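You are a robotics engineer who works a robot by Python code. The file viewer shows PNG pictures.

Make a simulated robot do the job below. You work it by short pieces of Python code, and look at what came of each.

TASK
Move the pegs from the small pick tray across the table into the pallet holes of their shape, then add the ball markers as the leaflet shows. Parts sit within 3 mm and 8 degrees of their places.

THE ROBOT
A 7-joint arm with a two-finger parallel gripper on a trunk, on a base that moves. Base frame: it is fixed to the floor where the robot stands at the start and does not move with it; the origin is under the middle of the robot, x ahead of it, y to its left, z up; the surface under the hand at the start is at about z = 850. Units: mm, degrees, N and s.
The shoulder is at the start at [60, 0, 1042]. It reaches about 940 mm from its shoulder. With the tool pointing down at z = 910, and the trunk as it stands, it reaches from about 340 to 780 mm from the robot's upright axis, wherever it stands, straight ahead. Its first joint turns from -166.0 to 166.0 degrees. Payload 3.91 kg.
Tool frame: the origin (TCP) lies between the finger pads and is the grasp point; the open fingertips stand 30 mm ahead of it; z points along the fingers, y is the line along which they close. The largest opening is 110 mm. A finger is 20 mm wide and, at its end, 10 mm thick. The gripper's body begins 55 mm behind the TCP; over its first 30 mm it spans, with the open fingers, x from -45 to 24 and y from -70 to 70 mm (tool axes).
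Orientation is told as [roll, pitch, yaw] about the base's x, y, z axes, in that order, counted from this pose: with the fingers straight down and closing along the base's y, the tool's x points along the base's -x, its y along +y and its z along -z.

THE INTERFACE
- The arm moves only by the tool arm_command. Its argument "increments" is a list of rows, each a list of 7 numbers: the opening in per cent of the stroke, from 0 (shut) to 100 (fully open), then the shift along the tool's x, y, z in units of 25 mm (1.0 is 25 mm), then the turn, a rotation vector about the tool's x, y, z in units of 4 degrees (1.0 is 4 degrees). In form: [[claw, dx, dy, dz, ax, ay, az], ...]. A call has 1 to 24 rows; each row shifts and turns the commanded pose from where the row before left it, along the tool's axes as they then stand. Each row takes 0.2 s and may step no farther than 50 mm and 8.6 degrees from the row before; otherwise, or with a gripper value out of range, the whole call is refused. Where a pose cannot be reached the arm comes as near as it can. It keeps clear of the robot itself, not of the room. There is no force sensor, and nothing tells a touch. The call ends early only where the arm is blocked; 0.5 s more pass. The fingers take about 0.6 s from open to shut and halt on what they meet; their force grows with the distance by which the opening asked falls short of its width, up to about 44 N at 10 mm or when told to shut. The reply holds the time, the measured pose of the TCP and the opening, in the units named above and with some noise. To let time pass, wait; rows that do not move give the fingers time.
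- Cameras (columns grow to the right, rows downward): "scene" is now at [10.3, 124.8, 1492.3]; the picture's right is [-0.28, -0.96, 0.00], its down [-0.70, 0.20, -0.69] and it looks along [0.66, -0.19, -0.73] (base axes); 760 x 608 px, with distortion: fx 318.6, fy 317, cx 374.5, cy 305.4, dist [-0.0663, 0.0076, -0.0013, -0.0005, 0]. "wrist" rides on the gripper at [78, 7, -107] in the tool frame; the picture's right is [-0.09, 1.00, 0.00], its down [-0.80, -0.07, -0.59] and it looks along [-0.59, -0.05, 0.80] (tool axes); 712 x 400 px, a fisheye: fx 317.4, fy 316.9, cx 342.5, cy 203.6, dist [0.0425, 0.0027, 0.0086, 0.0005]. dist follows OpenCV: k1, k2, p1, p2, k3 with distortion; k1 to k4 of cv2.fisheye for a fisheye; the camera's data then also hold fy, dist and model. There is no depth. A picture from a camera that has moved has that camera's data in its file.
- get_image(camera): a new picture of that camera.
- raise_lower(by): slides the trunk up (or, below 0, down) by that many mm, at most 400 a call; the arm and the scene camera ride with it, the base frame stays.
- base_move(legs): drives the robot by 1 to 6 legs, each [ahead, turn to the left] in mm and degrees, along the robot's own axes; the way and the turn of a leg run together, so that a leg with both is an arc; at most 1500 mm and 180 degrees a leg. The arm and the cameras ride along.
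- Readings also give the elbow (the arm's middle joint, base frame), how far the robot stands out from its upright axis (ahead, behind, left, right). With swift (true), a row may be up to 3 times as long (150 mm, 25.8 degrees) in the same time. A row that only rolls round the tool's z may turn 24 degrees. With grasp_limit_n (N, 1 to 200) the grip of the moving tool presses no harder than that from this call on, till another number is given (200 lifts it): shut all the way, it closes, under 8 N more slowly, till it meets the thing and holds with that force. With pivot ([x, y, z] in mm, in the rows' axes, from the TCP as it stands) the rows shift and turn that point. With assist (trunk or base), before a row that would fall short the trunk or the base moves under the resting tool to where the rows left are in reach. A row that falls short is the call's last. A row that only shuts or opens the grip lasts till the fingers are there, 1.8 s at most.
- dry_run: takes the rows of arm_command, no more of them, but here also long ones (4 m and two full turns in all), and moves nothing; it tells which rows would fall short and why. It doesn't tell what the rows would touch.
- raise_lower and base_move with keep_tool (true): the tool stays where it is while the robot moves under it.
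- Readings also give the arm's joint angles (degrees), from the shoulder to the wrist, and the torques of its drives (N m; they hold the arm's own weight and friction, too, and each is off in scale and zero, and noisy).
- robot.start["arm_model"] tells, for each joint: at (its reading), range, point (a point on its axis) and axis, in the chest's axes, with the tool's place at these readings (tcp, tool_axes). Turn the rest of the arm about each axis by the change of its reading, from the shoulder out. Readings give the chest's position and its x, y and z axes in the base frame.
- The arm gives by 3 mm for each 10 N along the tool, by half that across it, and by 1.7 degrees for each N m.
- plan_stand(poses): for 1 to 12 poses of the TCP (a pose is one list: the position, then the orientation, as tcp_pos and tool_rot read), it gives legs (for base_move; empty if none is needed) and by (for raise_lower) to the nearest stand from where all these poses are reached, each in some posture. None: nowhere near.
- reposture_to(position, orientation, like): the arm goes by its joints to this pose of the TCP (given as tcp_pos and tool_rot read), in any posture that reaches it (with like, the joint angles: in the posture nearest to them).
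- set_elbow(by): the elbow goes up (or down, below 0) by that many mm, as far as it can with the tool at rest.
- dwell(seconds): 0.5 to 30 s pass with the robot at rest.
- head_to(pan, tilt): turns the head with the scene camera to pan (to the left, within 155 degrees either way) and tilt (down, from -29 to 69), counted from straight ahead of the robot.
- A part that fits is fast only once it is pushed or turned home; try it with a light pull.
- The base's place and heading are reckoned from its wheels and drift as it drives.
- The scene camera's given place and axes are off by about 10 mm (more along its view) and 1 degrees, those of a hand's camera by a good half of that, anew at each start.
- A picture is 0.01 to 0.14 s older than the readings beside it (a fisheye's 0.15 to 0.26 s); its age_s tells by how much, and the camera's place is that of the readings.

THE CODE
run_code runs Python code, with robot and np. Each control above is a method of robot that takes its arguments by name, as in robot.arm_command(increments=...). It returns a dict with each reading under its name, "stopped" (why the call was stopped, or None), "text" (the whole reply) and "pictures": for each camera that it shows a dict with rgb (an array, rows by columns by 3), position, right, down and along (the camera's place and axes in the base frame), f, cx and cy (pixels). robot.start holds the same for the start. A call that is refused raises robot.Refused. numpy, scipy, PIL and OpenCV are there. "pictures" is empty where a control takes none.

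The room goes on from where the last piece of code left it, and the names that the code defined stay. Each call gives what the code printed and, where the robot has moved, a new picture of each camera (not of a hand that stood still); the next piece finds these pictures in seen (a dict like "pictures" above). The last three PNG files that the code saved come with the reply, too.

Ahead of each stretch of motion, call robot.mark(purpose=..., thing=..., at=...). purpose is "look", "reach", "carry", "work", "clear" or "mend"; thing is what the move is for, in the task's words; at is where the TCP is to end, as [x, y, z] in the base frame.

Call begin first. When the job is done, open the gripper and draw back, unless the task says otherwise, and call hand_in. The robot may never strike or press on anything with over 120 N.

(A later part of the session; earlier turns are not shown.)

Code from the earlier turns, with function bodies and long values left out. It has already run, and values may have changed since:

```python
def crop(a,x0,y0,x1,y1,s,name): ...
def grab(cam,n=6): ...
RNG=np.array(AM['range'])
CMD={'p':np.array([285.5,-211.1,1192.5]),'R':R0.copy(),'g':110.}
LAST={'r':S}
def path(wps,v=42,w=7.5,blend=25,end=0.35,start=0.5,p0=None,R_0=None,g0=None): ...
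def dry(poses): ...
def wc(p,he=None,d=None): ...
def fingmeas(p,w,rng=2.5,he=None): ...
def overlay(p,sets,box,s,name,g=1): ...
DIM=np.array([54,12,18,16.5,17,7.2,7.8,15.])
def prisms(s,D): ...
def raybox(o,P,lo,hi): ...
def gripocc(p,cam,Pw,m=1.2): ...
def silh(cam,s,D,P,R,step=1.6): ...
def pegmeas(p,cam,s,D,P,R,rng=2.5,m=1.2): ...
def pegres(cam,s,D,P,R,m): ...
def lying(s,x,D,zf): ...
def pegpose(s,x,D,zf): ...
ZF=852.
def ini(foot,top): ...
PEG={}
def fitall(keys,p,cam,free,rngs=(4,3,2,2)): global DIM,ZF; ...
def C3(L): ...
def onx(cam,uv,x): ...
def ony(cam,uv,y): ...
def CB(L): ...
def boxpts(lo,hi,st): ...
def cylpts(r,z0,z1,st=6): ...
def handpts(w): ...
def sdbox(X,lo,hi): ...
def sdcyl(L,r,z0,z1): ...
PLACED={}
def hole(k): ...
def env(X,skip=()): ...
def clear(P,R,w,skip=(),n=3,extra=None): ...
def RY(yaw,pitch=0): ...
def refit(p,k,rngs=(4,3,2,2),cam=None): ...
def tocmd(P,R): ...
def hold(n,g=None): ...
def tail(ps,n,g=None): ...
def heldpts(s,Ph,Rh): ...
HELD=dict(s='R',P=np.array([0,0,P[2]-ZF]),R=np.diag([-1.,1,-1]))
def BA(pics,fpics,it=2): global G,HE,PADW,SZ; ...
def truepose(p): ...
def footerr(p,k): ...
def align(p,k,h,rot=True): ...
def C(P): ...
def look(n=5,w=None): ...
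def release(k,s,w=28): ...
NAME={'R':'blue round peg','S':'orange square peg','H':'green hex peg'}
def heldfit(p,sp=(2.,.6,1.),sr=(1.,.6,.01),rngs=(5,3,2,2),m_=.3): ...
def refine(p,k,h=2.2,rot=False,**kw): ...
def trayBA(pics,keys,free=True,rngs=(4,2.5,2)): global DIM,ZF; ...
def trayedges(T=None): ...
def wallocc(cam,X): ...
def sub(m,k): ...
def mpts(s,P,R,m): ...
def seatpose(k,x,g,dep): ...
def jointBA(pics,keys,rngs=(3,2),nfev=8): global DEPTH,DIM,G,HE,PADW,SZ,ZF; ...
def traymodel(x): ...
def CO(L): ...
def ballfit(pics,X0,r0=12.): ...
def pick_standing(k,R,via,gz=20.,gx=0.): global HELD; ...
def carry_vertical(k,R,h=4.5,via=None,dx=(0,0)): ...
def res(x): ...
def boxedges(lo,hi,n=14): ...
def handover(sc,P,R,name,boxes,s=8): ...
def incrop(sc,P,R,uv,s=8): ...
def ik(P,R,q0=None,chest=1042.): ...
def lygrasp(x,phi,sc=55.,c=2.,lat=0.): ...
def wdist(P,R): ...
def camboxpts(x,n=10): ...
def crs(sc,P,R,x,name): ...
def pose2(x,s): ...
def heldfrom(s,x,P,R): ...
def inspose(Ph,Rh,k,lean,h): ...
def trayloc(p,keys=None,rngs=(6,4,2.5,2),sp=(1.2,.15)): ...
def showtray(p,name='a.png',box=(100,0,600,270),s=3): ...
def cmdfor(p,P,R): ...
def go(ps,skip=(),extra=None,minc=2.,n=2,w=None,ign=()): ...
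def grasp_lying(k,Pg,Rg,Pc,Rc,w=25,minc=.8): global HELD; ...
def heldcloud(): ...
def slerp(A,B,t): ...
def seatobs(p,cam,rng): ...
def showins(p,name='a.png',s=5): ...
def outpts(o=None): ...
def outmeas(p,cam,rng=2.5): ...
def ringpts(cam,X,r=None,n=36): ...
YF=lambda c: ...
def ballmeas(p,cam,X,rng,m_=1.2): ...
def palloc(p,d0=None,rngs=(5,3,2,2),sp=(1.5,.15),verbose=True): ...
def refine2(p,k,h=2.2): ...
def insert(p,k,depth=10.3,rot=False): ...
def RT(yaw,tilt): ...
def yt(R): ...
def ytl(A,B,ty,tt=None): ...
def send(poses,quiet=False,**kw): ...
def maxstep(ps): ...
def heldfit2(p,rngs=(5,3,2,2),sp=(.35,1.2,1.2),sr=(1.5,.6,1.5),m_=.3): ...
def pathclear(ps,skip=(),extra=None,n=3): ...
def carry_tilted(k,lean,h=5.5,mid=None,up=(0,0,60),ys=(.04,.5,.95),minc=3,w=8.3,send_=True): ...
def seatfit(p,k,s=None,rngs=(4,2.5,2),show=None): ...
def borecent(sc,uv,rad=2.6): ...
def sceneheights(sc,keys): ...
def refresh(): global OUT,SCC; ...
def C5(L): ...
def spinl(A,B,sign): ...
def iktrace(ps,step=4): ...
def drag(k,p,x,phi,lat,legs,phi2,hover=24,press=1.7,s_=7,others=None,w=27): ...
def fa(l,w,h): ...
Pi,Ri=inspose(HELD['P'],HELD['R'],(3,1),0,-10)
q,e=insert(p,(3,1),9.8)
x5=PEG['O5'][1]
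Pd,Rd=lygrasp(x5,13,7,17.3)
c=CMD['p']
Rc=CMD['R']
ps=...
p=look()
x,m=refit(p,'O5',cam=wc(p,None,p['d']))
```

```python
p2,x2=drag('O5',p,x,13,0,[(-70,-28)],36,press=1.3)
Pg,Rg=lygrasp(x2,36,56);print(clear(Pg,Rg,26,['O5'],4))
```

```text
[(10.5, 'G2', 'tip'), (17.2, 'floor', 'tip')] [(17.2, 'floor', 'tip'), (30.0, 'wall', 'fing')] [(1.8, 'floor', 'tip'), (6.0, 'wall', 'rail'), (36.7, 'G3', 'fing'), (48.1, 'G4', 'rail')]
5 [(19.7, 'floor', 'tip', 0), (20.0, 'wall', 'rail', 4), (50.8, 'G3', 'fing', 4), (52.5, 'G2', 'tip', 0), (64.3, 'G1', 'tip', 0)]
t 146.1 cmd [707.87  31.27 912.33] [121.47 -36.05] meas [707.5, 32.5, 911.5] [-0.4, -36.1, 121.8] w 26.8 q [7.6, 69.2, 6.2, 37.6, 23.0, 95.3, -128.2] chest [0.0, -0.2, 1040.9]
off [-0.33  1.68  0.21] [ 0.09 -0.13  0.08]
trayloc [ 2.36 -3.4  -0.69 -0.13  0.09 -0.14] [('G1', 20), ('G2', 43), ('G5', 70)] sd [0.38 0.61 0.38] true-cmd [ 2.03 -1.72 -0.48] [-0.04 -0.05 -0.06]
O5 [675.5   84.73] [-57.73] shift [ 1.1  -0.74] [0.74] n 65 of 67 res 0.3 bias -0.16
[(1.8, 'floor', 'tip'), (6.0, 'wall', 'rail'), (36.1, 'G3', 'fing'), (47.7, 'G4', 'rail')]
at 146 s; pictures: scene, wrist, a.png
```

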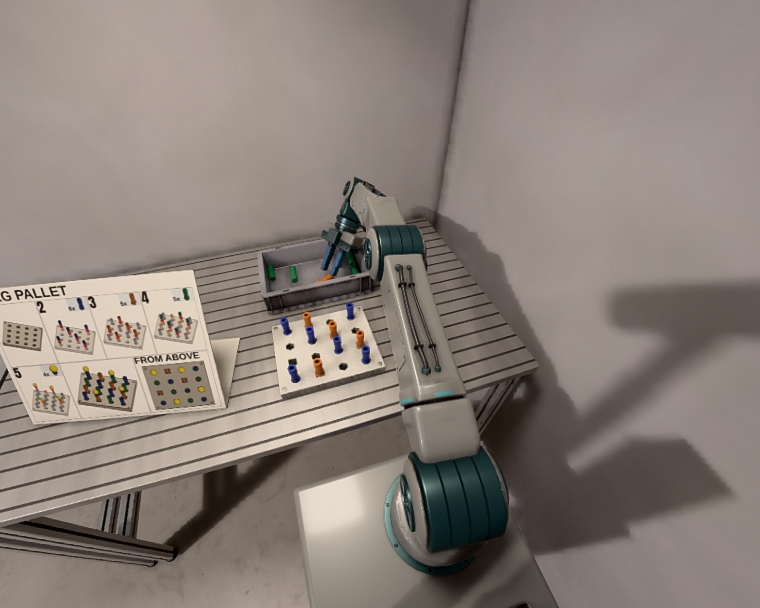

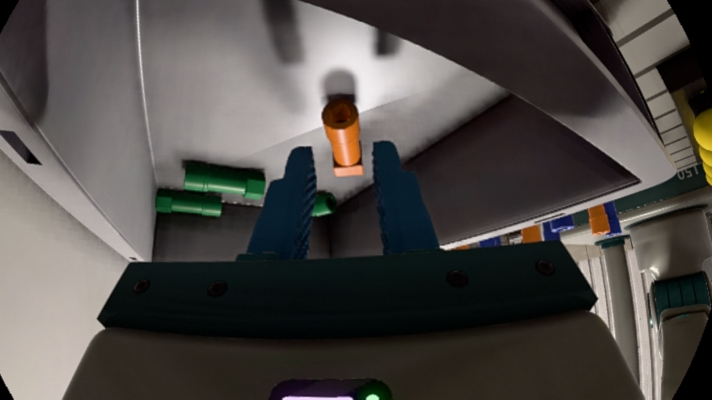

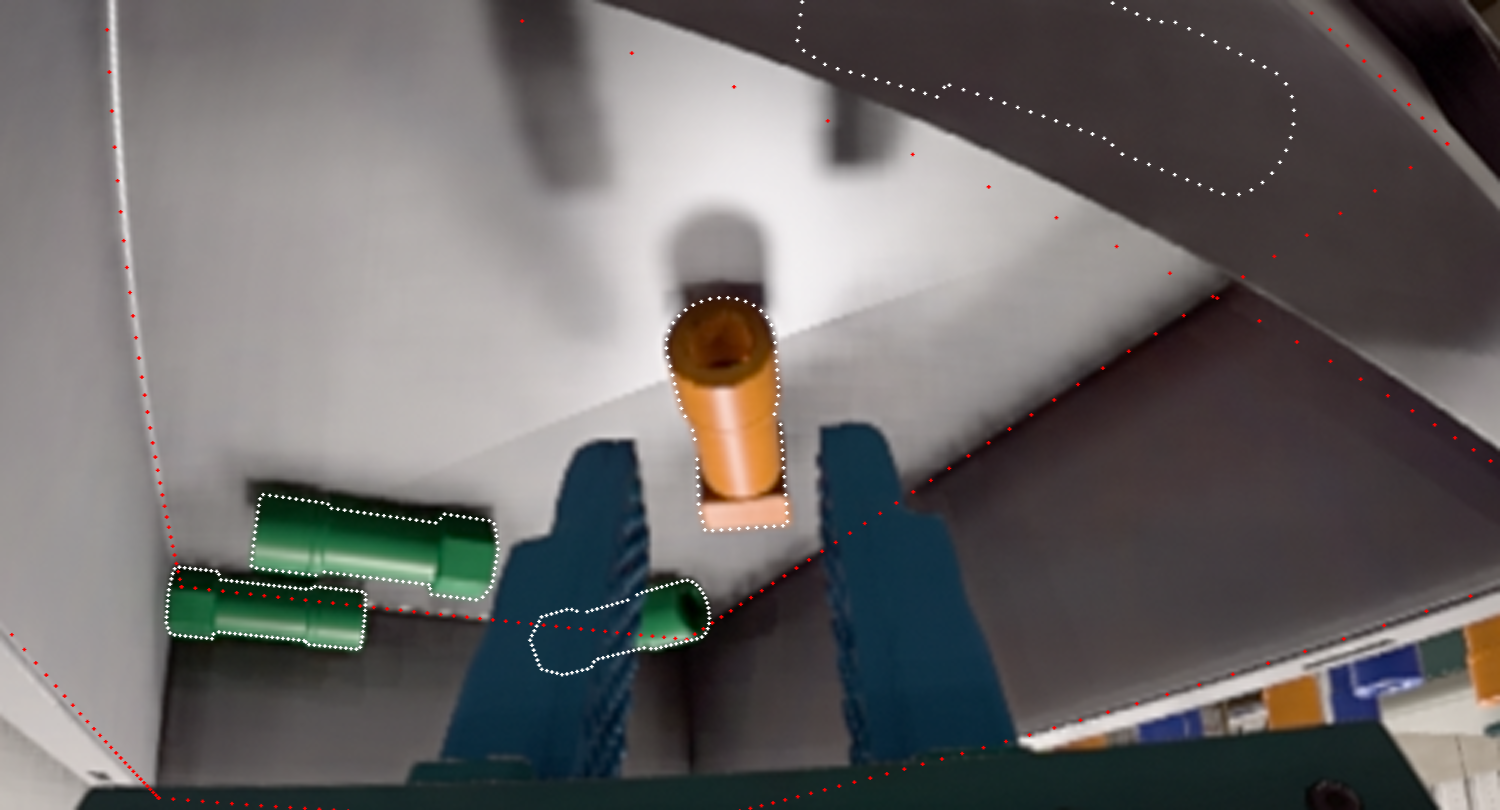

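```python
Pg,Rg=lygrasp(x2,37.5,56);p=grasp_lying('O5',Pg,Rg,*cmdfor(p2,Pg,Rg),w=26)
OFF0=np.array([2.3,.8,-1.])
def carry_tilted(k,lean,h=5.5,mid=None,up=(0,0,60),ys=(.04,.5,.95,1),ts=(.08,.5,.94,1),minc=3,w=8.3,send_=True,hb=72):
    Pi,Ri=inspose(HELD['P'],HELD['R'],k,lean,h);c=CMD['p'];Rc=CMD['R'];a=c+up;b=C(Pi+[0,0,hb])
    m=np.r_[(a[:2]*.6+b[:2]*.4),1008] if mid is None else np.array(mid,float);b=b+np.r_[(m-b)[:2]/np.linalg.norm((m-b)[:2])*16,0]
    ps=path([(a,ytl(Rc,Ri,ys[0],ts[0]),0,32),(m,ytl(Rc,Ri,ys[1],ts[1]),0),(b,ytl(Rc,Ri,ys[2],ts[2]),0),(C(Pi+[0,0,40]),ytl(Rc,Ri,ys[3],ts[3]),0,30),(C(Pi),Ri,0,23)],blend=22,end=.3,w=w)
    print(maxstep(ps))
    if not send_: print(len(ps),pathclear([(a,b,17) for a,b,c in ps],extra=heldcloud(),n=6));return ps
    robot.mark(purpose='carry',thing=NAME[HELD['s']]+' to its hole',at=(Pi-[0,0,h+10]).tolist())
    go(ps,extra=heldcloud(),w=17,minc=minc);p=look();palloc(p,rngs=(7,4,2.5,2));heldfit2(p);footerr(p,k);showins(p);print('elbow',LAST['r']['elbow']);return p
kw=dict(up=(-3,2,62),mid=[595,115,1012],ys=(.05,.52,.93,1),ts=(.08,.5,.88,.96),w=8.45)
ps=carry_tilted((2,0),0,send_=False,**kw);iktrace(ps,2);dry(ps[:24])
```

```text
4 [(1.8, 'floor', 'tip'), (4.2, 'wall', 'rail'), (35.1, 'G3', 'fing'), (45.7, 'G4', 'rail')]
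t 147.7 cmd [709.01  30.17 890.37] [122.32 -37.56] meas [709.8, 31.2, 889.9] [-0.1, -37.3, 122.3] w 16.7 q [7.8, 72.9, 6.6, 33.9, 23.0, 96.6, -128.9] chest [0.2, -0.1, 1040.9]
off [2.74 1.21 0.39] [-0.05 -0.16 -0.1 ]
held [-38.75  -0.    58.84]
(np.float64(30.94337628980337), np.float64(8.276012938614333))
22 [(5.9, 'wall', 'held', 7), (6.5, 'pallet', 'held', 21), (13.9, 'floor', 'held', 0), (23.4, '(0, 1)', 'held', 14), (26.0, '(3, 0)', 'held', 21), (28.4, '(0, 0)', 'conn', 21)]
[   6.   69.    2.   39.   26.   95. -129.] 0.0
[   4.   57.   -0.   53.   25.   86. -122.] 0.0
[  -1.   47.   -2.   68.   20.   74. -106.] 0.0
[ -6.  39.  -3.  77.  13.  67. -86.] 0.0
[-11.  35.  -3.  83.   3.  65. -63.] 0.0
[-16.  33.  -3.  84.  -4.  70. -41.] 0.0
[-18.  35.  -2.  82.  -4.  81. -25.] 0.0
[-20.  36.  -1.  82.  -1.  90. -11.] 0.0
[-20.  38.  -1.  83.   4.  97.   3.] 0.0
[-19.  41.  -1.  85.  12. 100.  13.] 0.0
[-18.  46.  -0.  85.  14.  99.  13.] 0.0
[-18.  47.  -0.  85.  14.  99.  13.] 0.0
every row is in reach
at 148 s; pictures: scene, wrist
```

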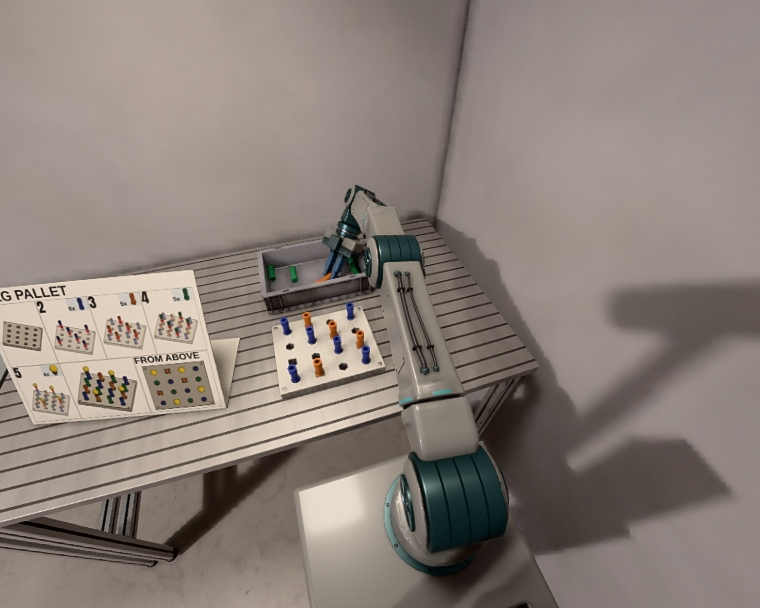

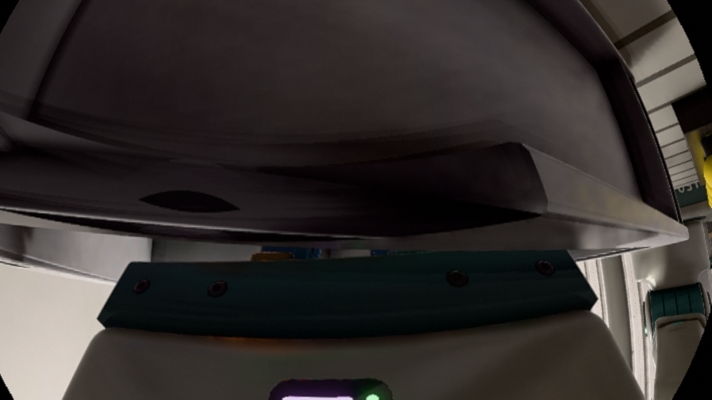

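```python
p=carry_tilted((2,0),0,**kw);showins(p,'b.png')
e,_=footerr(p,(2,0));assert np.hypot(*e[:2])<4 and e[2]>2.5
p,e=refine2(p,(2,0));assert np.hypot(*e[:2])<1.4
q,e=insert(p,(2,0),9.8)
```

```text
(np.float64(30.94337628980337), np.float64(8.276012938614333))
22 [(5.9, 'wall', 'held', 7), (6.5, 'pallet', 'held', 21), (13.9, 'floor', 'held', 0), (23.4, '(0, 1)', 'held', 14), (26.0, '(3, 0)', 'held', 21)]
t 152.7 cmd [457.9  183.04 942.53] [ 0.78 52.44] meas [457.5, 182.3, 941.4] [0.1, 52.1, 0.8] w 16.7 q [-35.2, 49.9, -26.6, 85.0, 25.6, 103.4, -0.4] chest [0.2, -0.1, 1040.6]
off [ 1.   -1.76 -0.85] [ 0.02 -0.4  -0.07]
palloc [ 0.39  0.63 -0.3  -0.04  0.03  0.11] n 34 44 balls 3 [((2, 2), 50, [0.1, 0.2]), ((3, 0), 48, [-0.1, 0.1]), ((3, 3), 58, [-0.1, 0.1]), ((2, 3), 57, [-0.1, -0.2]), ((3, 1), 47, [-0.2, 0.1])] sd [0.26 0.18 0.37] true-cmd [ 1.39 -1.13 -1.15]
held dx [-0.02  0.73  0.33  0.25 -0.06  0.38  0.19  0.1 ] foot [-39.07  -0.03  57.9 ] n 15 17 of 59 res 0.13
foot - hole [ 0.46 -1.98  5.54] tilt [-0.07 -0.62] yaw 0.42
elbow [325.7, 167.8, 1260.1]
foot - hole [ 0.46 -1.98  5.54] tilt [-0.07 -0.62] yaw 0.42
foot - hole [ 0.46 -1.98  5.54] tilt [-0.07 -0.62] yaw 0.42
t 153.3 cmd [458.15 184.77 938.96] [ 0.36 53.06] meas [458.4, 183.2, 939.0] [0.4, 53.0, 0.6] w 16.7 q [-34.7, 50.7, -26.2, 84.3, 26.3, 104.2, -0.2] chest [0.0, 0.0, 1040.6]
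off [ 1.33 -0.86 -1.17] [ 0.26 -0.05 -0.16]
palloc [ 1.46 -0.49  0.46 -0.11 -0.02  0.14] n 36 47 balls 3 [((2, 2), 51, [0.2, 0.1]), ((3, 0), 44, [-0.1, -0.0]), ((3, 3), 60, [-0.1, 0.0]), ((2, 3), 56, [-0.2, -0.2]), ((3, 1), 50, [-0.1, 0.0])] sd [0.25 0.17 0.36] true-cmd [ 2.8  -1.36 -0.71]
held dx [-0.04  0.6   0.46 -0.04  0.1   0.03 -0.13  0.35] foot [-38.73   0.12  58.12] n 14 20 of 59 res 0.09
foot - hole [0.67 0.14 2.89] tilt [0.32 0.59] yaw -0.41
foot - hole [0.67 0.14 2.89] tilt [0.32 0.59] yaw -0.41
foot - hole [0.67 0.14 2.89] tilt [0.32 0.59] yaw -0.41
t 154.6 cmd [457.48 184.64 926.26] [ 0.36 53.06] meas [458.7, 184.6, 925.2] [0.4, 53.0, 0.7] w 16.7 q [-34.5, 51.9, -25.8, 84.5, 26.5, 102.9, -0.5] chest [0.2, 0.0, 1040.6]
off [ 1.88 -1.02 -1.8 ] [ 0.19 -0.08 -0.1 ]
palloc [ 0.84  0.11  1.61 -0.01  0.04  0.08] n 41 49 balls 3 [((2, 2), 53, [0.1, 0.1]), ((3, 0), 50, [-0.2, 0.1]), ((3, 3), 62, [-0.2, 0.1]), ((2, 3), 58, [-0.1, -0.3]), ((3, 1), 51, [-0.3, -0.2])] sd [0.2  0.15 0.33] true-cmd [ 2.72 -0.9  -0.19]
foot - hole [-0.11  0.49 -9.27] tilt [0.35 0.62] yaw -0.41
[0.04, -22.7, -3.06, -5.54, 0.0, 0.94, -0.04]
at 155 s; pictures: scene, wrist, b.png, a.png
```

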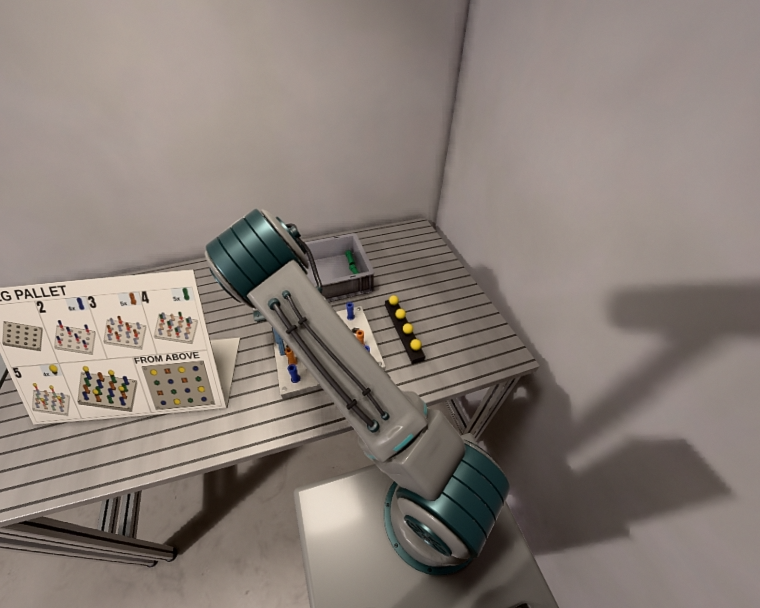

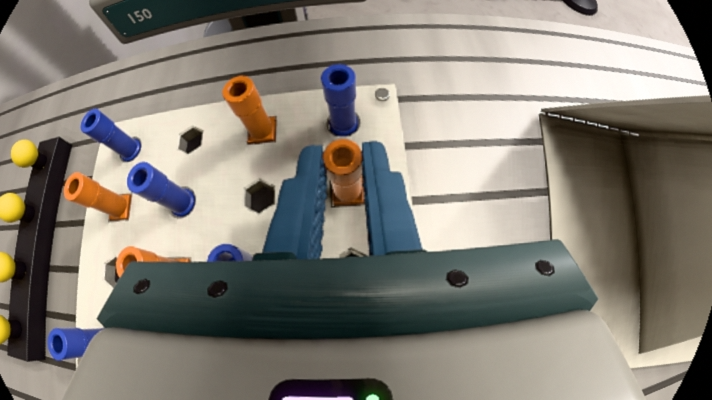

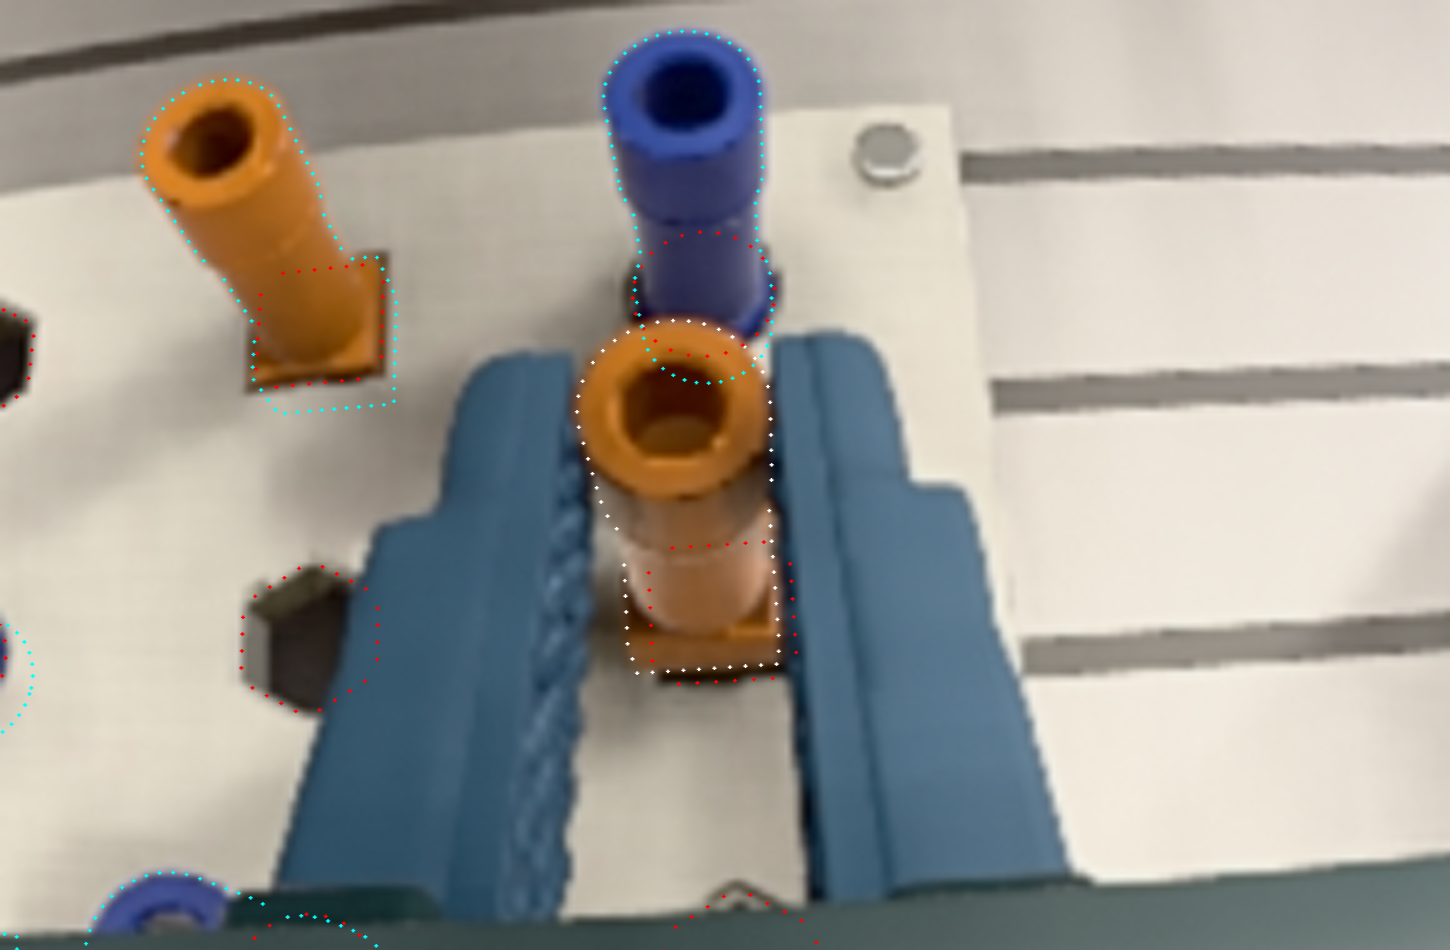

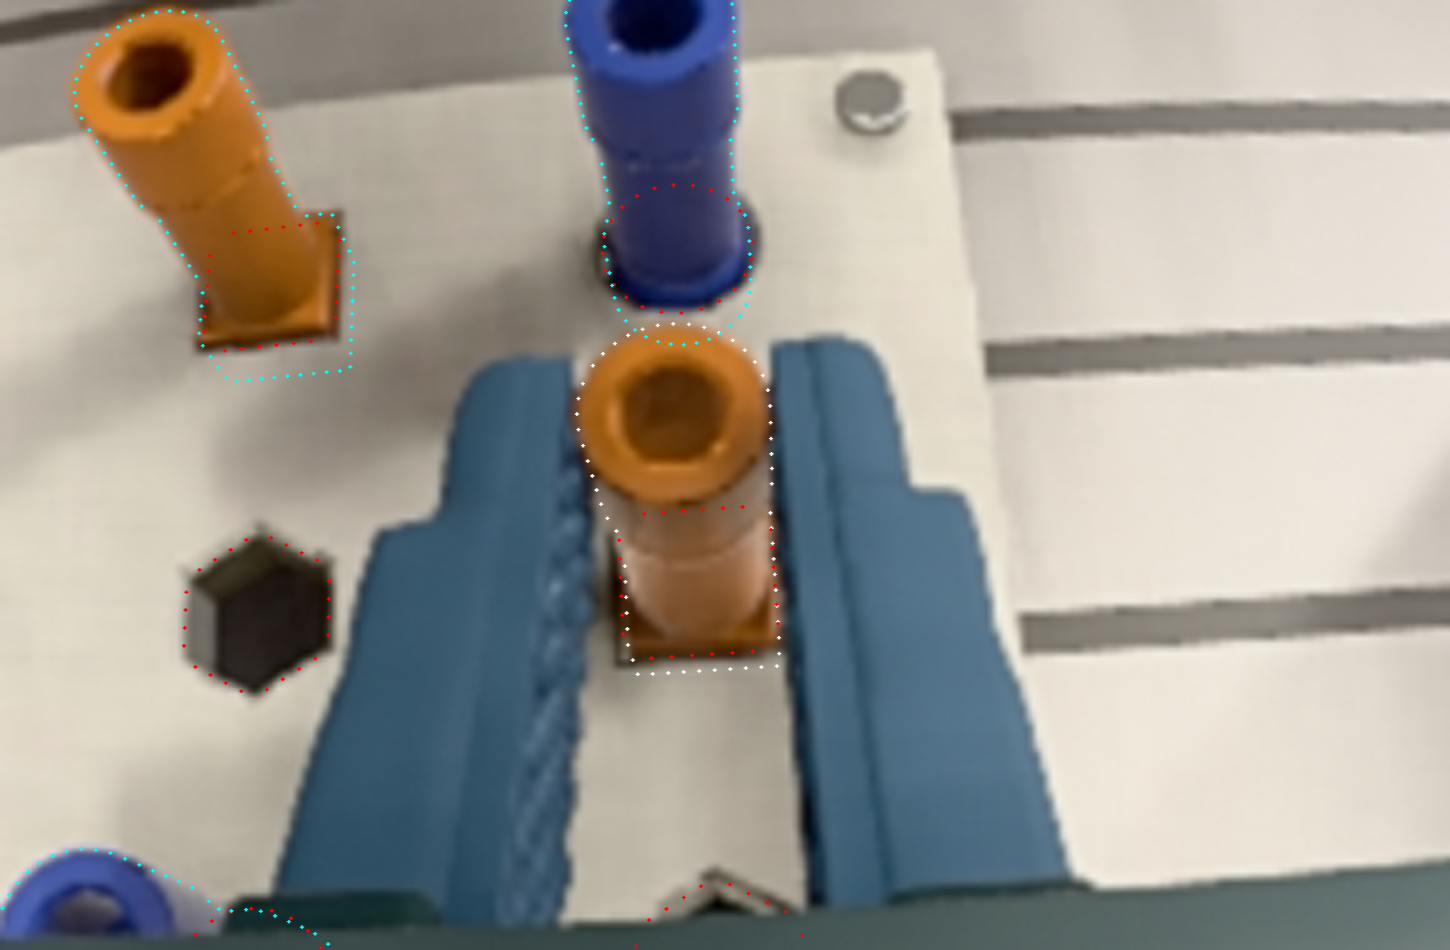

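```python
sc=grab('scene',6); crop(sc['rgb'],230,130,560,420,4,'a.png')
```

```text
at 155 s; pictures: a.png
```

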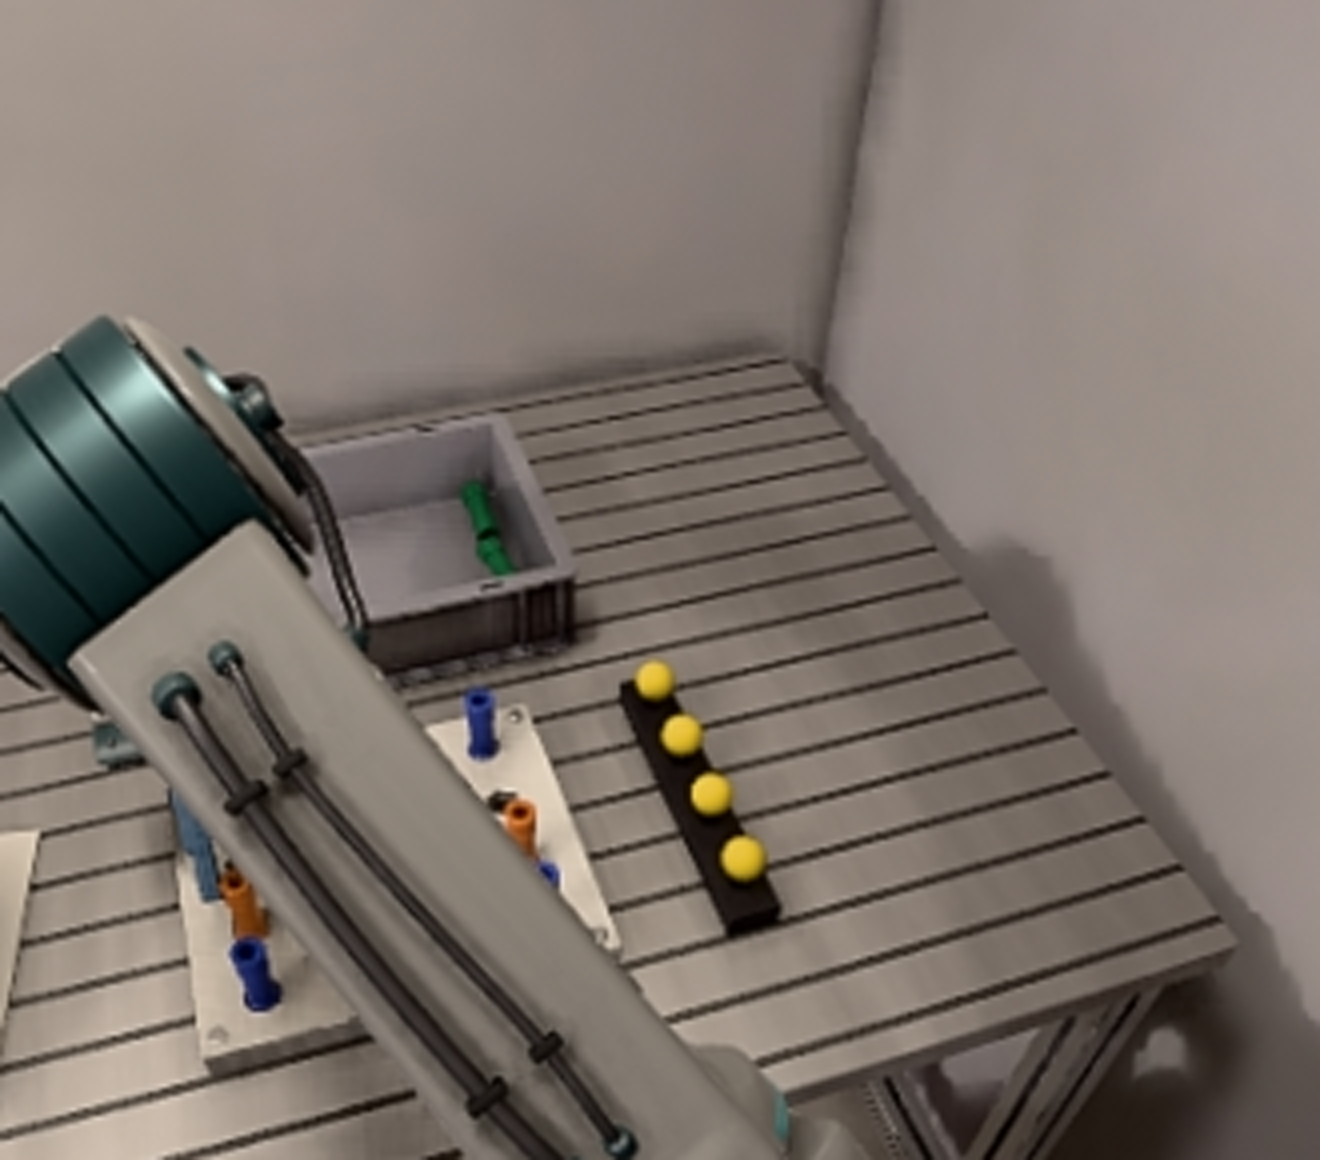

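```python
PLACED[(2,0)]='S'
allg=list(PEG)
def fmap(hd,phi,xs,ys,w=26,sc=56):
    print('heading',hd,'phi',phi);print('   y:',' '.join('%5d'%y for y in ys))
    for x in xs:
        row=[]
        for y in ys:
            P,R=lygrasp(np.array([x,y,np.radians(hd)]),phi,sc);c=[a for a in clear(P,R,w,allg,3) if a[1]!='floor'][0][0]
            row.append('%5.1f'%c if wdist(P,R)<728 else '  far')
        print('%5d'%x,' '.join(row))
for phi in(30,33,36,38): fmap(180,phi,[797,785,770,750,730],range(-20,200,20))
```

```text
heading 180 phi 30
   y:   -20     0    20    40    60    80   100   120   140   160   180
  797   4.0   4.0  14.4  14.3  14.1  14.0  13.9  13.7  13.6   4.0   4.0
  785   4.0   4.0  18.8  18.6  18.4  18.3  18.1  17.9  17.8   4.0   4.0
  770   4.0   4.0  19.4  20.8  21.1  21.3  21.3  21.3  21.3   4.0   4.0
  750   4.0   4.0   8.0   8.3   8.3   8.3   8.3   8.3   8.3   4.0   4.0
  730   2.6   2.9   3.2   3.4   3.4   3.4   3.4   3.4   3.4   3.6   3.9
heading 180 phi 33
   y:   -20     0    20    40    60    80   100   120   140   160   180
  797   1.0   1.0   9.1   9.0   8.8   8.7   8.6   8.5   8.5   2.5   1.0
  785   1.0   1.0  17.2  16.9  16.7  16.4  16.1  15.9  15.6   2.3   1.0
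  770   1.0   1.0  16.5  16.8  17.1  17.4  17.7  17.8  17.8   2.1   1.0
  750   1.0   1.0   4.6   4.9   5.2   5.2   5.2   5.2   5.2   1.7   1.0
  730  -0.6  -0.3  -0.0   0.3   0.6   0.9   1.0   1.0   1.0   1.0   1.0
heading 180 phi 36
   y:   -20     0    20    40    60    80   100   120   140   160   180
  797  -2.1  -0.5   6.6   6.4   6.1   5.8   5.5   5.2   4.9   2.4  -2.1
  785  -2.1  -0.4  18.1  17.8  17.5  17.2  16.9  16.7  16.4   2.2  -2.1
  770  -2.1  -0.1  12.6  12.9  13.2  13.5  13.8  14.1  14.1   2.0  -2.1
  750  -2.1   0.2   1.4   1.7   1.9   1.9   1.9   1.9   1.9   1.7  -2.1
  730  -3.8  -3.5  -3.1  -2.8  -2.5  -2.2  -1.9  -1.6  -1.3  -1.3  -1.3
heading 180 phi 38
   y:   -20     0    20    40    60    80   100   120   140   160   180
  797  -4.3  -0.6   7.5   7.2   6.9   6.6   6.3   6.0   5.7   2.3  -4.3
  785  -4.3  -0.4  18.9  18.8  18.5  18.2  17.9  17.6  17.3   2.2  -4.3
  770  -4.3  -0.2   8.7  10.4  10.7  11.0  11.3  10.5  10.2   1.9  -4.3
  750  -4.3  -1.0  -0.7  -0.4  -0.4  -0.4  -0.4  -0.4  -0.4  -0.4  -4.3
  730  -5.8  -5.5  -5.2  -4.8  -4.5  -4.2  -3.9  -3.6  -3.3  -3.0  -3.0
at 155 s; pictures: none, as the robot has not moved
```

```python
GH=[(0,2),(1,0),(1,3),(2,1),(3,2)]
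def inscheck(k,lean,phi,others=True):
    x=np.array([700,80,0.]);Pg,Rg=lygrasp(x,phi,56);Ph,Rh=heldfrom('H',x,Pg,Rg);P,R=inspose(Ph,Rh,k,lean,-10.3)
    add=[a for a in GH if a!=k and a not in PLACED] if others else []
    for a in add: PLACED[a]='H'
    c=clear(P,R,28,[k],1)[0]
    for a in add: del PLACED[a]
    return c,P,R
for phi in(30,33,36):
  print('phi',phi)
  for k in GH:
    out=[]
    for lean in(-150,-90,-30,30,90,150):
        c,P,R=inscheck(k,lean,phi);out.append('%4d:%5.1f %s'%(lean,c[0],c[1][:6]))
    print(k,' | '.join(out))
for k in GH:
    for lean in(-150,-90,-30,30,150):
        c,P,R=inscheck(k,lean,36);q=np.array([0,30,0,90,0,60,0.]);q0=None
        P0=np.array([560,80,1000.])
        for t in np.linspace(0,1,8):
            q,e=ik(P0+(P-P0)*t,ytl(RT(0,0),R,t),q)
        print(k,lean,q.round(0),round(e,1),round(wdist(P,R)))
print(RNG)
```

```text
phi 30
(0, 2) -150: -2.8 (2, 3) |  -90:  9.7 (0, 3) |  -30: -6.4 wall |   30: -6.2 wall |   90:-41.4 leafle |  150: -2.8 (2, 1)
(1, 0) -150: -2.8 (3, 1) |  -90: -2.4 (1, 2) |  -30: -1.3 (0, 0) |   30:-49.3 leafle |   90:-130.6 leafle |  150: -2.6 leafle
(1, 3) -150: -1.3 (2, 3) |  -90: 13.6 (0, 3) |  -30: -1.3 (0, 3) |   30: -1.3 (0, 3) |   90: -2.4 (1, 1) |  150: -2.8 (3, 2)
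(2, 1) -150: -1.3 (3, 1) |  -90: -2.4 (2, 3) |  -30: -2.8 (0, 2) |   30: -2.8 (0, 0) |   90:-89.4 leafle |  150: -1.3 (3, 1)
(3, 2) -150:  9.9 (3, 3) |  -90:  9.7 (3, 3) |  -30: -2.8 (1, 3) |   30: -2.8 (1, 1) |   90:-38.3 leafle |  150:  9.9 (3, 1)
phi 33
(0, 2) -150:  0.5 (1, 2) |  -90: 11.6 (0, 3) |  -30: -3.3 wall |   30: -3.3 wall |   90:-35.4 leafle |  150:  0.5 (1, 2)
(1, 0) -150:  0.5 (2, 0) |  -90:  2.9 (1, 2) |  -30:  0.5 (0, 0) |   30:-47.3 leafle |   90:-126.3 leafle |  150: -5.1 leafle
(1, 3) -150:  0.5 (2, 3) |  -90: 13.6 (0, 3) |  -30:  0.5 (0, 3) |   30:  0.5 (0, 3) |   90:  2.9 (1, 1) |  150:  0.5 (2, 3)
(2, 1) -150:  0.5 (3, 1) |  -90:  2.9 (2, 3) |  -30:  0.5 (1, 1) |   30:  0.5 (1, 1) |   90:-85.8 leafle |  150:  0.5 (3, 1)
(3, 2) -150:  9.9 (3, 3) |  -90: 11.6 (3, 3) |  -30:  0.5 (2, 2) |   30:  0.5 (2, 2) |   90:-32.2 leafle |  150:  9.9 (3, 1)
phi 36
(0, 2) -150:  1.7 (1, 2) |  -90: 13.6 (0, 3) |  -30:  2.3 wall |   30:  2.3 wall |   90:-28.9 leafle |  150:  1.7 (1, 2)
(1, 0) -150:  1.7 (2, 0) |  -90:  8.5 (1, 2) |  -30:  1.7 (0, 0) |   30:-44.0 leafle |   90:-119.6 leafle |  150: -7.5 leafle
(1, 3) -150:  1.7 (2, 3) |  -90: 13.6 (0, 3) |  -30:  1.7 (0, 3) |   30:  1.7 (0, 3) |   90:  8.5 (1, 1) |  150:  1.7 (2, 3)
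(2, 1) -150:  1.7 (3, 1) |  -90:  8.5 (2, 3) |  -30:  1.7 (1, 1) |   30:  1.7 (1, 1) |   90:-79.6 leafle |  150:  1.7 (3, 1)
(3, 2) -150:  9.9 (3, 3) |  -90: 13.6 (2, 2) |  -30:  1.7 (2, 2) |   30:  1.7 (2, 2) |   90:-25.4 leafle |  150:  9.9 (3, 1)
(0, 2) -150 [  2.  24.  -2. 142. 137.  44.  13.] 0.0 308
(0, 2) -90 [ 14.  38.   1. 109.  58.  67.  35.] 0.0 486
(0, 2) -30 [  2.  55.   0.  72.  23. 102.  23.] 0.0 636
(0, 2) 30 [-15.  59.  -0.  65. -13. 109. -14.] 0.0 657
(0, 2) 150 [ -29.   26.    0.  135. -108.   47.  -22.] 0.0 349
(1, 0) -150 [-21.  21.  -3. 146. 163.  41.   6.] 10.9 275
(1, 0) -90 [  2.  33.   1. 121.  71.  58.  31.] 0.0 426
(1, 0) -30 [-8. 50.  1. 83. 30. 93. 27.] 0.0 595
(1, 0) 30 [-25.  58.   0.  67.  -5. 109.  -4.] 0.0 650
(1, 0) 150 [-47.  29.   0. 130. -88.  52. -27.] 0.0 378
(1, 3) -150 [ 39.  24.  25. 146. 127.  38.   6.] 11.3 273
(1, 3) -90 [ 21.  36.   0. 114.  53.  69.  30.] 0.0 459
(1, 3) -30 [ 7. 50.  0. 84. 18. 98. 16.] 0.0 595
(1, 3) 30 [-12.  50.  -0.  82. -16.  99. -14.] 0.0 600
(1, 3) 150 [ -16.   22.    9.  146. -118.   50.  -15.] 2.3 284
(2, 1) -150 [ 21.  20.  30. 146. 148.  28.   4.] 57.6 218
(2, 1) -90 [  9.  29.   1. 129.  66.  60.  25.] 0.0 385
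(2, 1) -30 [-4. 44.  0. 96. 26. 89. 21.] 0.0 544
(2, 1) 30 [-23.  49.   0.  86.  -7.  99.  -6.] 0.0 586
(2, 1) 150 [-46.  23.   1. 143. -94.  52. -17.] 0.0 307
(3, 2) -150 [ 39.  18.  29. 146. 104.  31.  31.] 90.8 172
(3, 2) -90 [ 19.  27.  -0. 134.  60.  62.  20.] 0.0 354
(3, 2) -30 [  2.  39.   0. 106.  22.  86.  15.] 0.0 498
(3, 2) 30 [-19.  42.   0. 101.  -9.  91.  -7.] 0.0 524
(3, 2) 150 [-20.  24.  27. 146. -90.  63. -20.] 37.6 237
[[-164.  164.]
 [ -84.  118.]
 [-147.  147.]
 [   2.  147.]
 [-164.  164.]
 [-115.  115.]
 [-172.  172.]]
at 155 s; pictures: none, as the robot has not moved
```

```python
fmap(-118,37,range(660,800,20),range(40,220,20))
fmap(90,37,range(680,760,15),range(-50,140,20))
fmap(120,37,range(700,800,15),range(-45,140,20))
fmap(150,37,range(720,800,15),range(-45,140,20))
fmap(189,37,range(750,800,15),range(-5,180,20))
fmap(-150,37,range(720,800,15),range(70,220,20))
print({k:(v.min(0).round(0),v.max(0).round(0)) for k,v in handpts(0).items()})
```

```text
heading -118 phi 37
   y:    40    60    80   100   120   140   160   180   200
  660  -6.6  -6.5  -6.5  -6.5  -6.5  -6.5  -6.5  -6.5  -6.5
  680  -6.9  -6.5  -6.5  -6.5  -6.5  -6.5  -6.5  -6.5  -6.5
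  700  -6.8  -5.0  -4.7  -4.4  -4.1  -3.8  -3.5  -3.2  -3.2
  720  -6.5  -3.2  -3.2  -3.2  -5.0  -5.0  -5.0  -5.0  -4.8
  740  -6.2  -3.2   0.8  -4.1  -4.3  -2.6  -2.3  -2.0  -1.8
  760  -6.2  -3.2   0.8  -4.1  -4.3   1.3   6.0   6.3   6.6
  780  -6.5  -3.2   0.8  -4.1  -4.3   1.3  15.6  16.2  15.9
heading 90 phi 37
   y:   -50   -30   -10    10    30    50    70    90   110   130
  680  -3.2  -3.2  -3.2  -3.1  -4.6  -2.5 -21.4 -38.5 -50.7 -63.9
  695  10.8  11.1   4.1  -1.2  -4.8  -2.5 -19.9 -31.6 -45.6 -57.2
  710  25.5  24.3   4.3  -1.0  -4.8   0.1 -16.0 -28.5 -37.2 -44.5
  725  19.8  19.5   4.5  -1.0  -4.9   4.0  -9.0 -18.9   far   far
  740   4.9   4.6   4.3  -1.0  -5.0   3.4  -3.9   far   far   far
  755  -3.2  -3.2  -3.2  -3.2   far   far   far   far   far   far
heading 120 phi 37
   y:   -45   -25    -5    15    35    55    75    95   115   135
  700  -5.9  -5.6  -5.3  -5.0  -5.0  -5.0  -5.0 -21.7 -41.7 -61.7
  715  -4.8  -4.8  -4.8  -4.8  -4.8  -3.4  -3.2 -21.7 -41.7 -61.7
  730  -3.2  -3.2  -3.2  -3.2  -3.2  -5.4  -3.2 -21.7 -41.7 -61.4
  745   2.4   2.8   3.1   2.6  -2.0  -5.4  -1.7 -21.7 -41.7 -59.8
  760  16.8  16.8  16.8   2.6  -2.0  -5.4  -1.7 -21.7 -40.6 -56.2
  775  21.4  21.1  19.5   2.8  -2.0  -5.4  -1.7 -21.1 -38.8 -52.3
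  790  11.2  10.9  10.6   3.0  -2.0  -5.4  -1.4 -19.8 -34.0 -44.6
heading 150 phi 37
   y:   -45   -25    -5    15    35    55    75    95   115   135
  720  -6.5  -6.3  -6.4  -6.0  -6.0  -6.2  -6.5  -6.1  -6.4  -6.3
  735  -3.2  -3.2  -3.2  -3.2  -3.2  -3.2  -3.2  -3.2  -3.2  -3.2
  750  -3.2  -3.2  -3.2  -3.2  -3.2  -3.2  -3.2  -3.2  -3.2  -3.2
  765   1.4   1.7   2.0   2.3   2.7   3.0   3.3   3.6  -3.2  -3.2
  780  -4.1  -4.1  -4.1  -4.1  -4.1  -4.1  -4.2  -4.3  -3.2  -3.2
  795  -5.2  -5.4  -5.4  -5.4  -5.4  -5.4  -5.4  -5.4  -5.4  -3.2
heading 189 phi 37
   y:    -5    15    35    55    75    95   115   135   155   175
  750  -3.2  -3.2  -3.2  -3.2  -3.2  -3.2  -3.2  -3.2  -3.2  -2.9
  765  -3.2  -3.1   4.8   4.8   4.8   4.9   5.2   5.5   5.8   4.9
  780  -3.2  -3.2  13.0  13.3  13.6  13.9  14.2  14.5  14.8   5.2
  795  -3.2  -3.2   7.9   7.7   7.4   7.1   6.8   6.5   6.3   5.4
heading -150 phi 37
   y:    70    90   110   130   150   170   190   210
  720  -6.3  -6.0  -6.3  -6.4  -6.1  -6.3  -6.4  -6.1
  735  -3.2  -3.2  -3.2  -3.2  -3.2  -3.2  -3.2  -3.2
  750  -3.2  -3.2  -3.2  -3.2  -3.2  -3.2  -3.2  -3.2
  765   2.8   3.1   3.4   3.7   4.0   4.3   4.6   4.8
  780   1.5   1.1   0.8   0.5   0.2  -0.1  -0.4  -0.7
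  795  -5.2  -5.2  -5.2  -5.1  -5.0  -5.0  -5.0  -5.0
{'rail': (array([ -24.,  -54., -100.]), array([ 24.,  54., -55.])), 'conn': (array([-46., -19., -94.]), array([-24.,  19., -63.])), 'flange': (array([ -48.,  -48., -165.]), array([ 48.,  48., -98.])), 'cam': (array([  66.,   -6., -137.]), array([104.,  22., -99.])), 'wrist': (array([ -68.,  -68., -273.]), array([  67.,   68., -138.])), 'brk': (array([  33.,    0., -132.]), array([  72.,   14., -112.])), 'tip': (array([-10., -10.,   3.]), array([10., 10., 30.])), 'fing': (array([-10., -14., -41.]), array([10., 14.,  3.])), 'carr': (array([-13., -16., -55.]), array([ 13.,  16., -41.]))}
at 155 s; pictures: none, as the robot has not moved
```

```python
def presspose(x,tilt=3.,sc=15.,lat=0.):
    h=np.array([np.cos(x[2]),np.sin(x[2]),0]);_,R=lygrasp(x,tilt)
    tipc=np.array([x[0],x[1],ZF+17.5-(sc-13.5)*np.tan(np.radians(tilt))])+h*sc+R[:,1]*lat
    return tipc-R[:,2]*30,R
print(DIM)
x=PEG['G4'][1];Pp,Rp=presspose(x,3,15,1.5);print(Pp,yt(Rp),Rp[:,1],wdist(Pp,Rp),clear(Pp,Rp,0,['G4'],3))
c=CMD['p'];Rc=CMD['R']
del PLACED[(2,0)]
release((2,0),'S',28)
robot.mark(purpose='reach',thing='green hex peg in the far right corner of the tray',at=(Pp+[0,0,14]).tolist())
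H=C(Pp+[0,0,15])
ps=path([(c+[0,0,44],Rc,28,28),(np.array([600,100,1010.]),ytl(Rc,Rp,.45),14),(H+[-22,14,75],ytl(Rc,Rp,.93),0),(H+[-3,3,30],Rp,0,28),(H,Rp,0,20)],blend=25,end=.3)
print(pathclear(ps,[(2,0)],n=6),maxstep(ps));iktrace(ps)
```

```text
[57.58 13.53 18.52 17.25 17.49  7.62  8.67 16.17]
[781.07 -33.16 905.56] (np.float64(-1.5358402281092813), np.float64(-3.0000000000000004)) [0.03 1.   0.  ] 714.3716411103753 [(4.8, 'wall', 'fing'), (16.9, 'floor', 'tip'), (44.0, 'G3', 'tip')]
[(4.0, 'wall', 'fing', 15), (14.9, 'G4', 'tip', 15), (24.5, '(0, 0)', 'conn', 0), (28.5, '(1, 1)', 'fing', 0), (32.3, '(3, 0)', 'tip', 0), (32.9, 'floor', 'tip', 15)] (np.float64(39.520234376329306), np.float64(5.852383819608064))
[-24.  48.  -8.  84.  18. 100.   9.] 0.0
[-14.  45.  -4.  71.   9. 100.   9.] 0.0
[-4. 52. -2. 52.  3. 91.  3.] 0.0
[ 2. 62. -1. 38.  1. 78. -1.] 0.0
[ 3. 65. -0. 39.  0. 74. -1.] 0.0
at 155 s; pictures: scene, wrist
```

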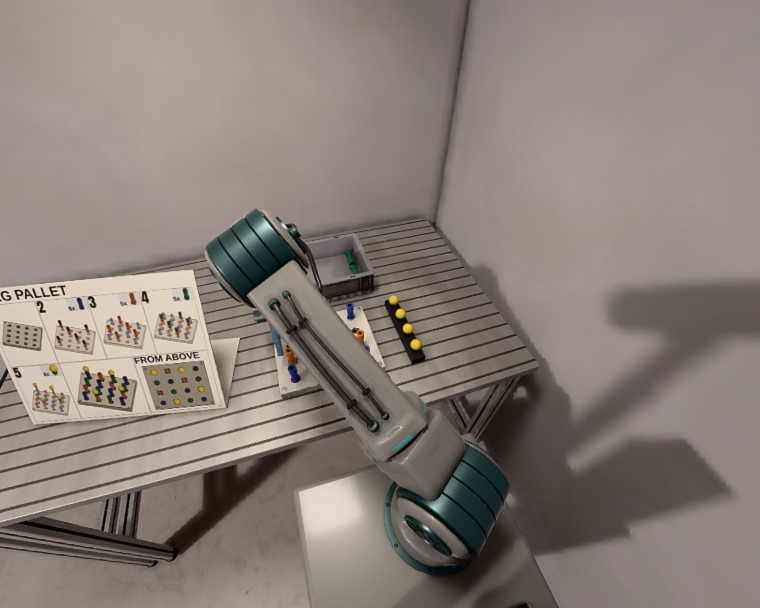

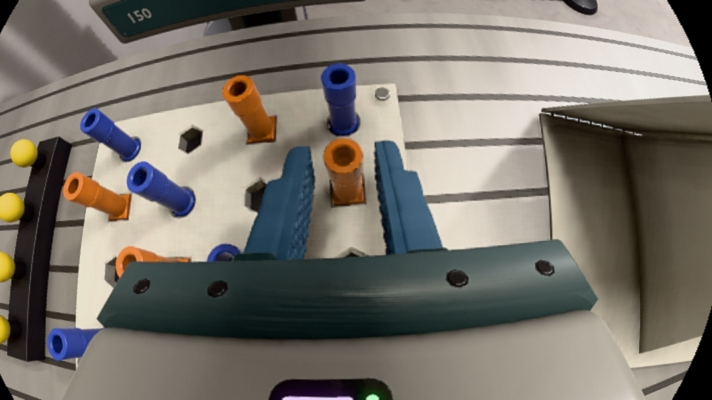

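```python
H=C(Pp+[-3,4,16])
ps=path([(c+[0,0,44],Rc,28,28),(np.array([600,100,1010.]),ytl(Rc,Rp,.45),14),(H+[-22,14,75],ytl(Rc,Rp,.93),0),(H+[-3,3,30],Rp,0,28),(H,Rp,0,20)],blend=25,end=.3)
go(ps,skip=[(2,0)]);p=look();trayloc(p);x,m=refit(p,'G4',(6,4,2,2),cam=wc(p,None,p['d']));showtray(p)
```

```text
16 [(8.1, 'wall', 'fing', 15), (16.0, 'G4', 'tip', 15), (24.4, '(0, 0)', 'conn', 0), (28.4, '(1, 1)', 'fing', 0), (32.2, '(3, 0)', 'tip', 0)]
t 159.1 cmd [775.77 -29.96 922.56] [-1.54 -3.  ] meas [776.8, -28.1, 921.8] [0.2, -2.7, -1.6] w 0.0 q [-7.6, 66.8, -31.7, 39.9, 30.2, 75.8, -11.0] chest [-0.3, -0.0, 1044.1]
off [ 2.49  0.46 -2.47] [ 0.11  0.22 -0.12]
trayloc [-2.    0.21  1.41 -0.05 -0.04  0.01] [('G2', 85), ('G3', 40), ('G4', 57), ('G5', 82)] sd [0.22 0.19 0.39] true-cmd [ 0.5   0.67 -1.07] [ 0.06  0.18 -0.11]
G4 [797.7  -35.29] [178.37] shift [ 0.12 -0.19] [-0.09] n 57 of 92 res 0.1 bias 0.05
at 159 s; pictures: scene, wrist, a.png
```

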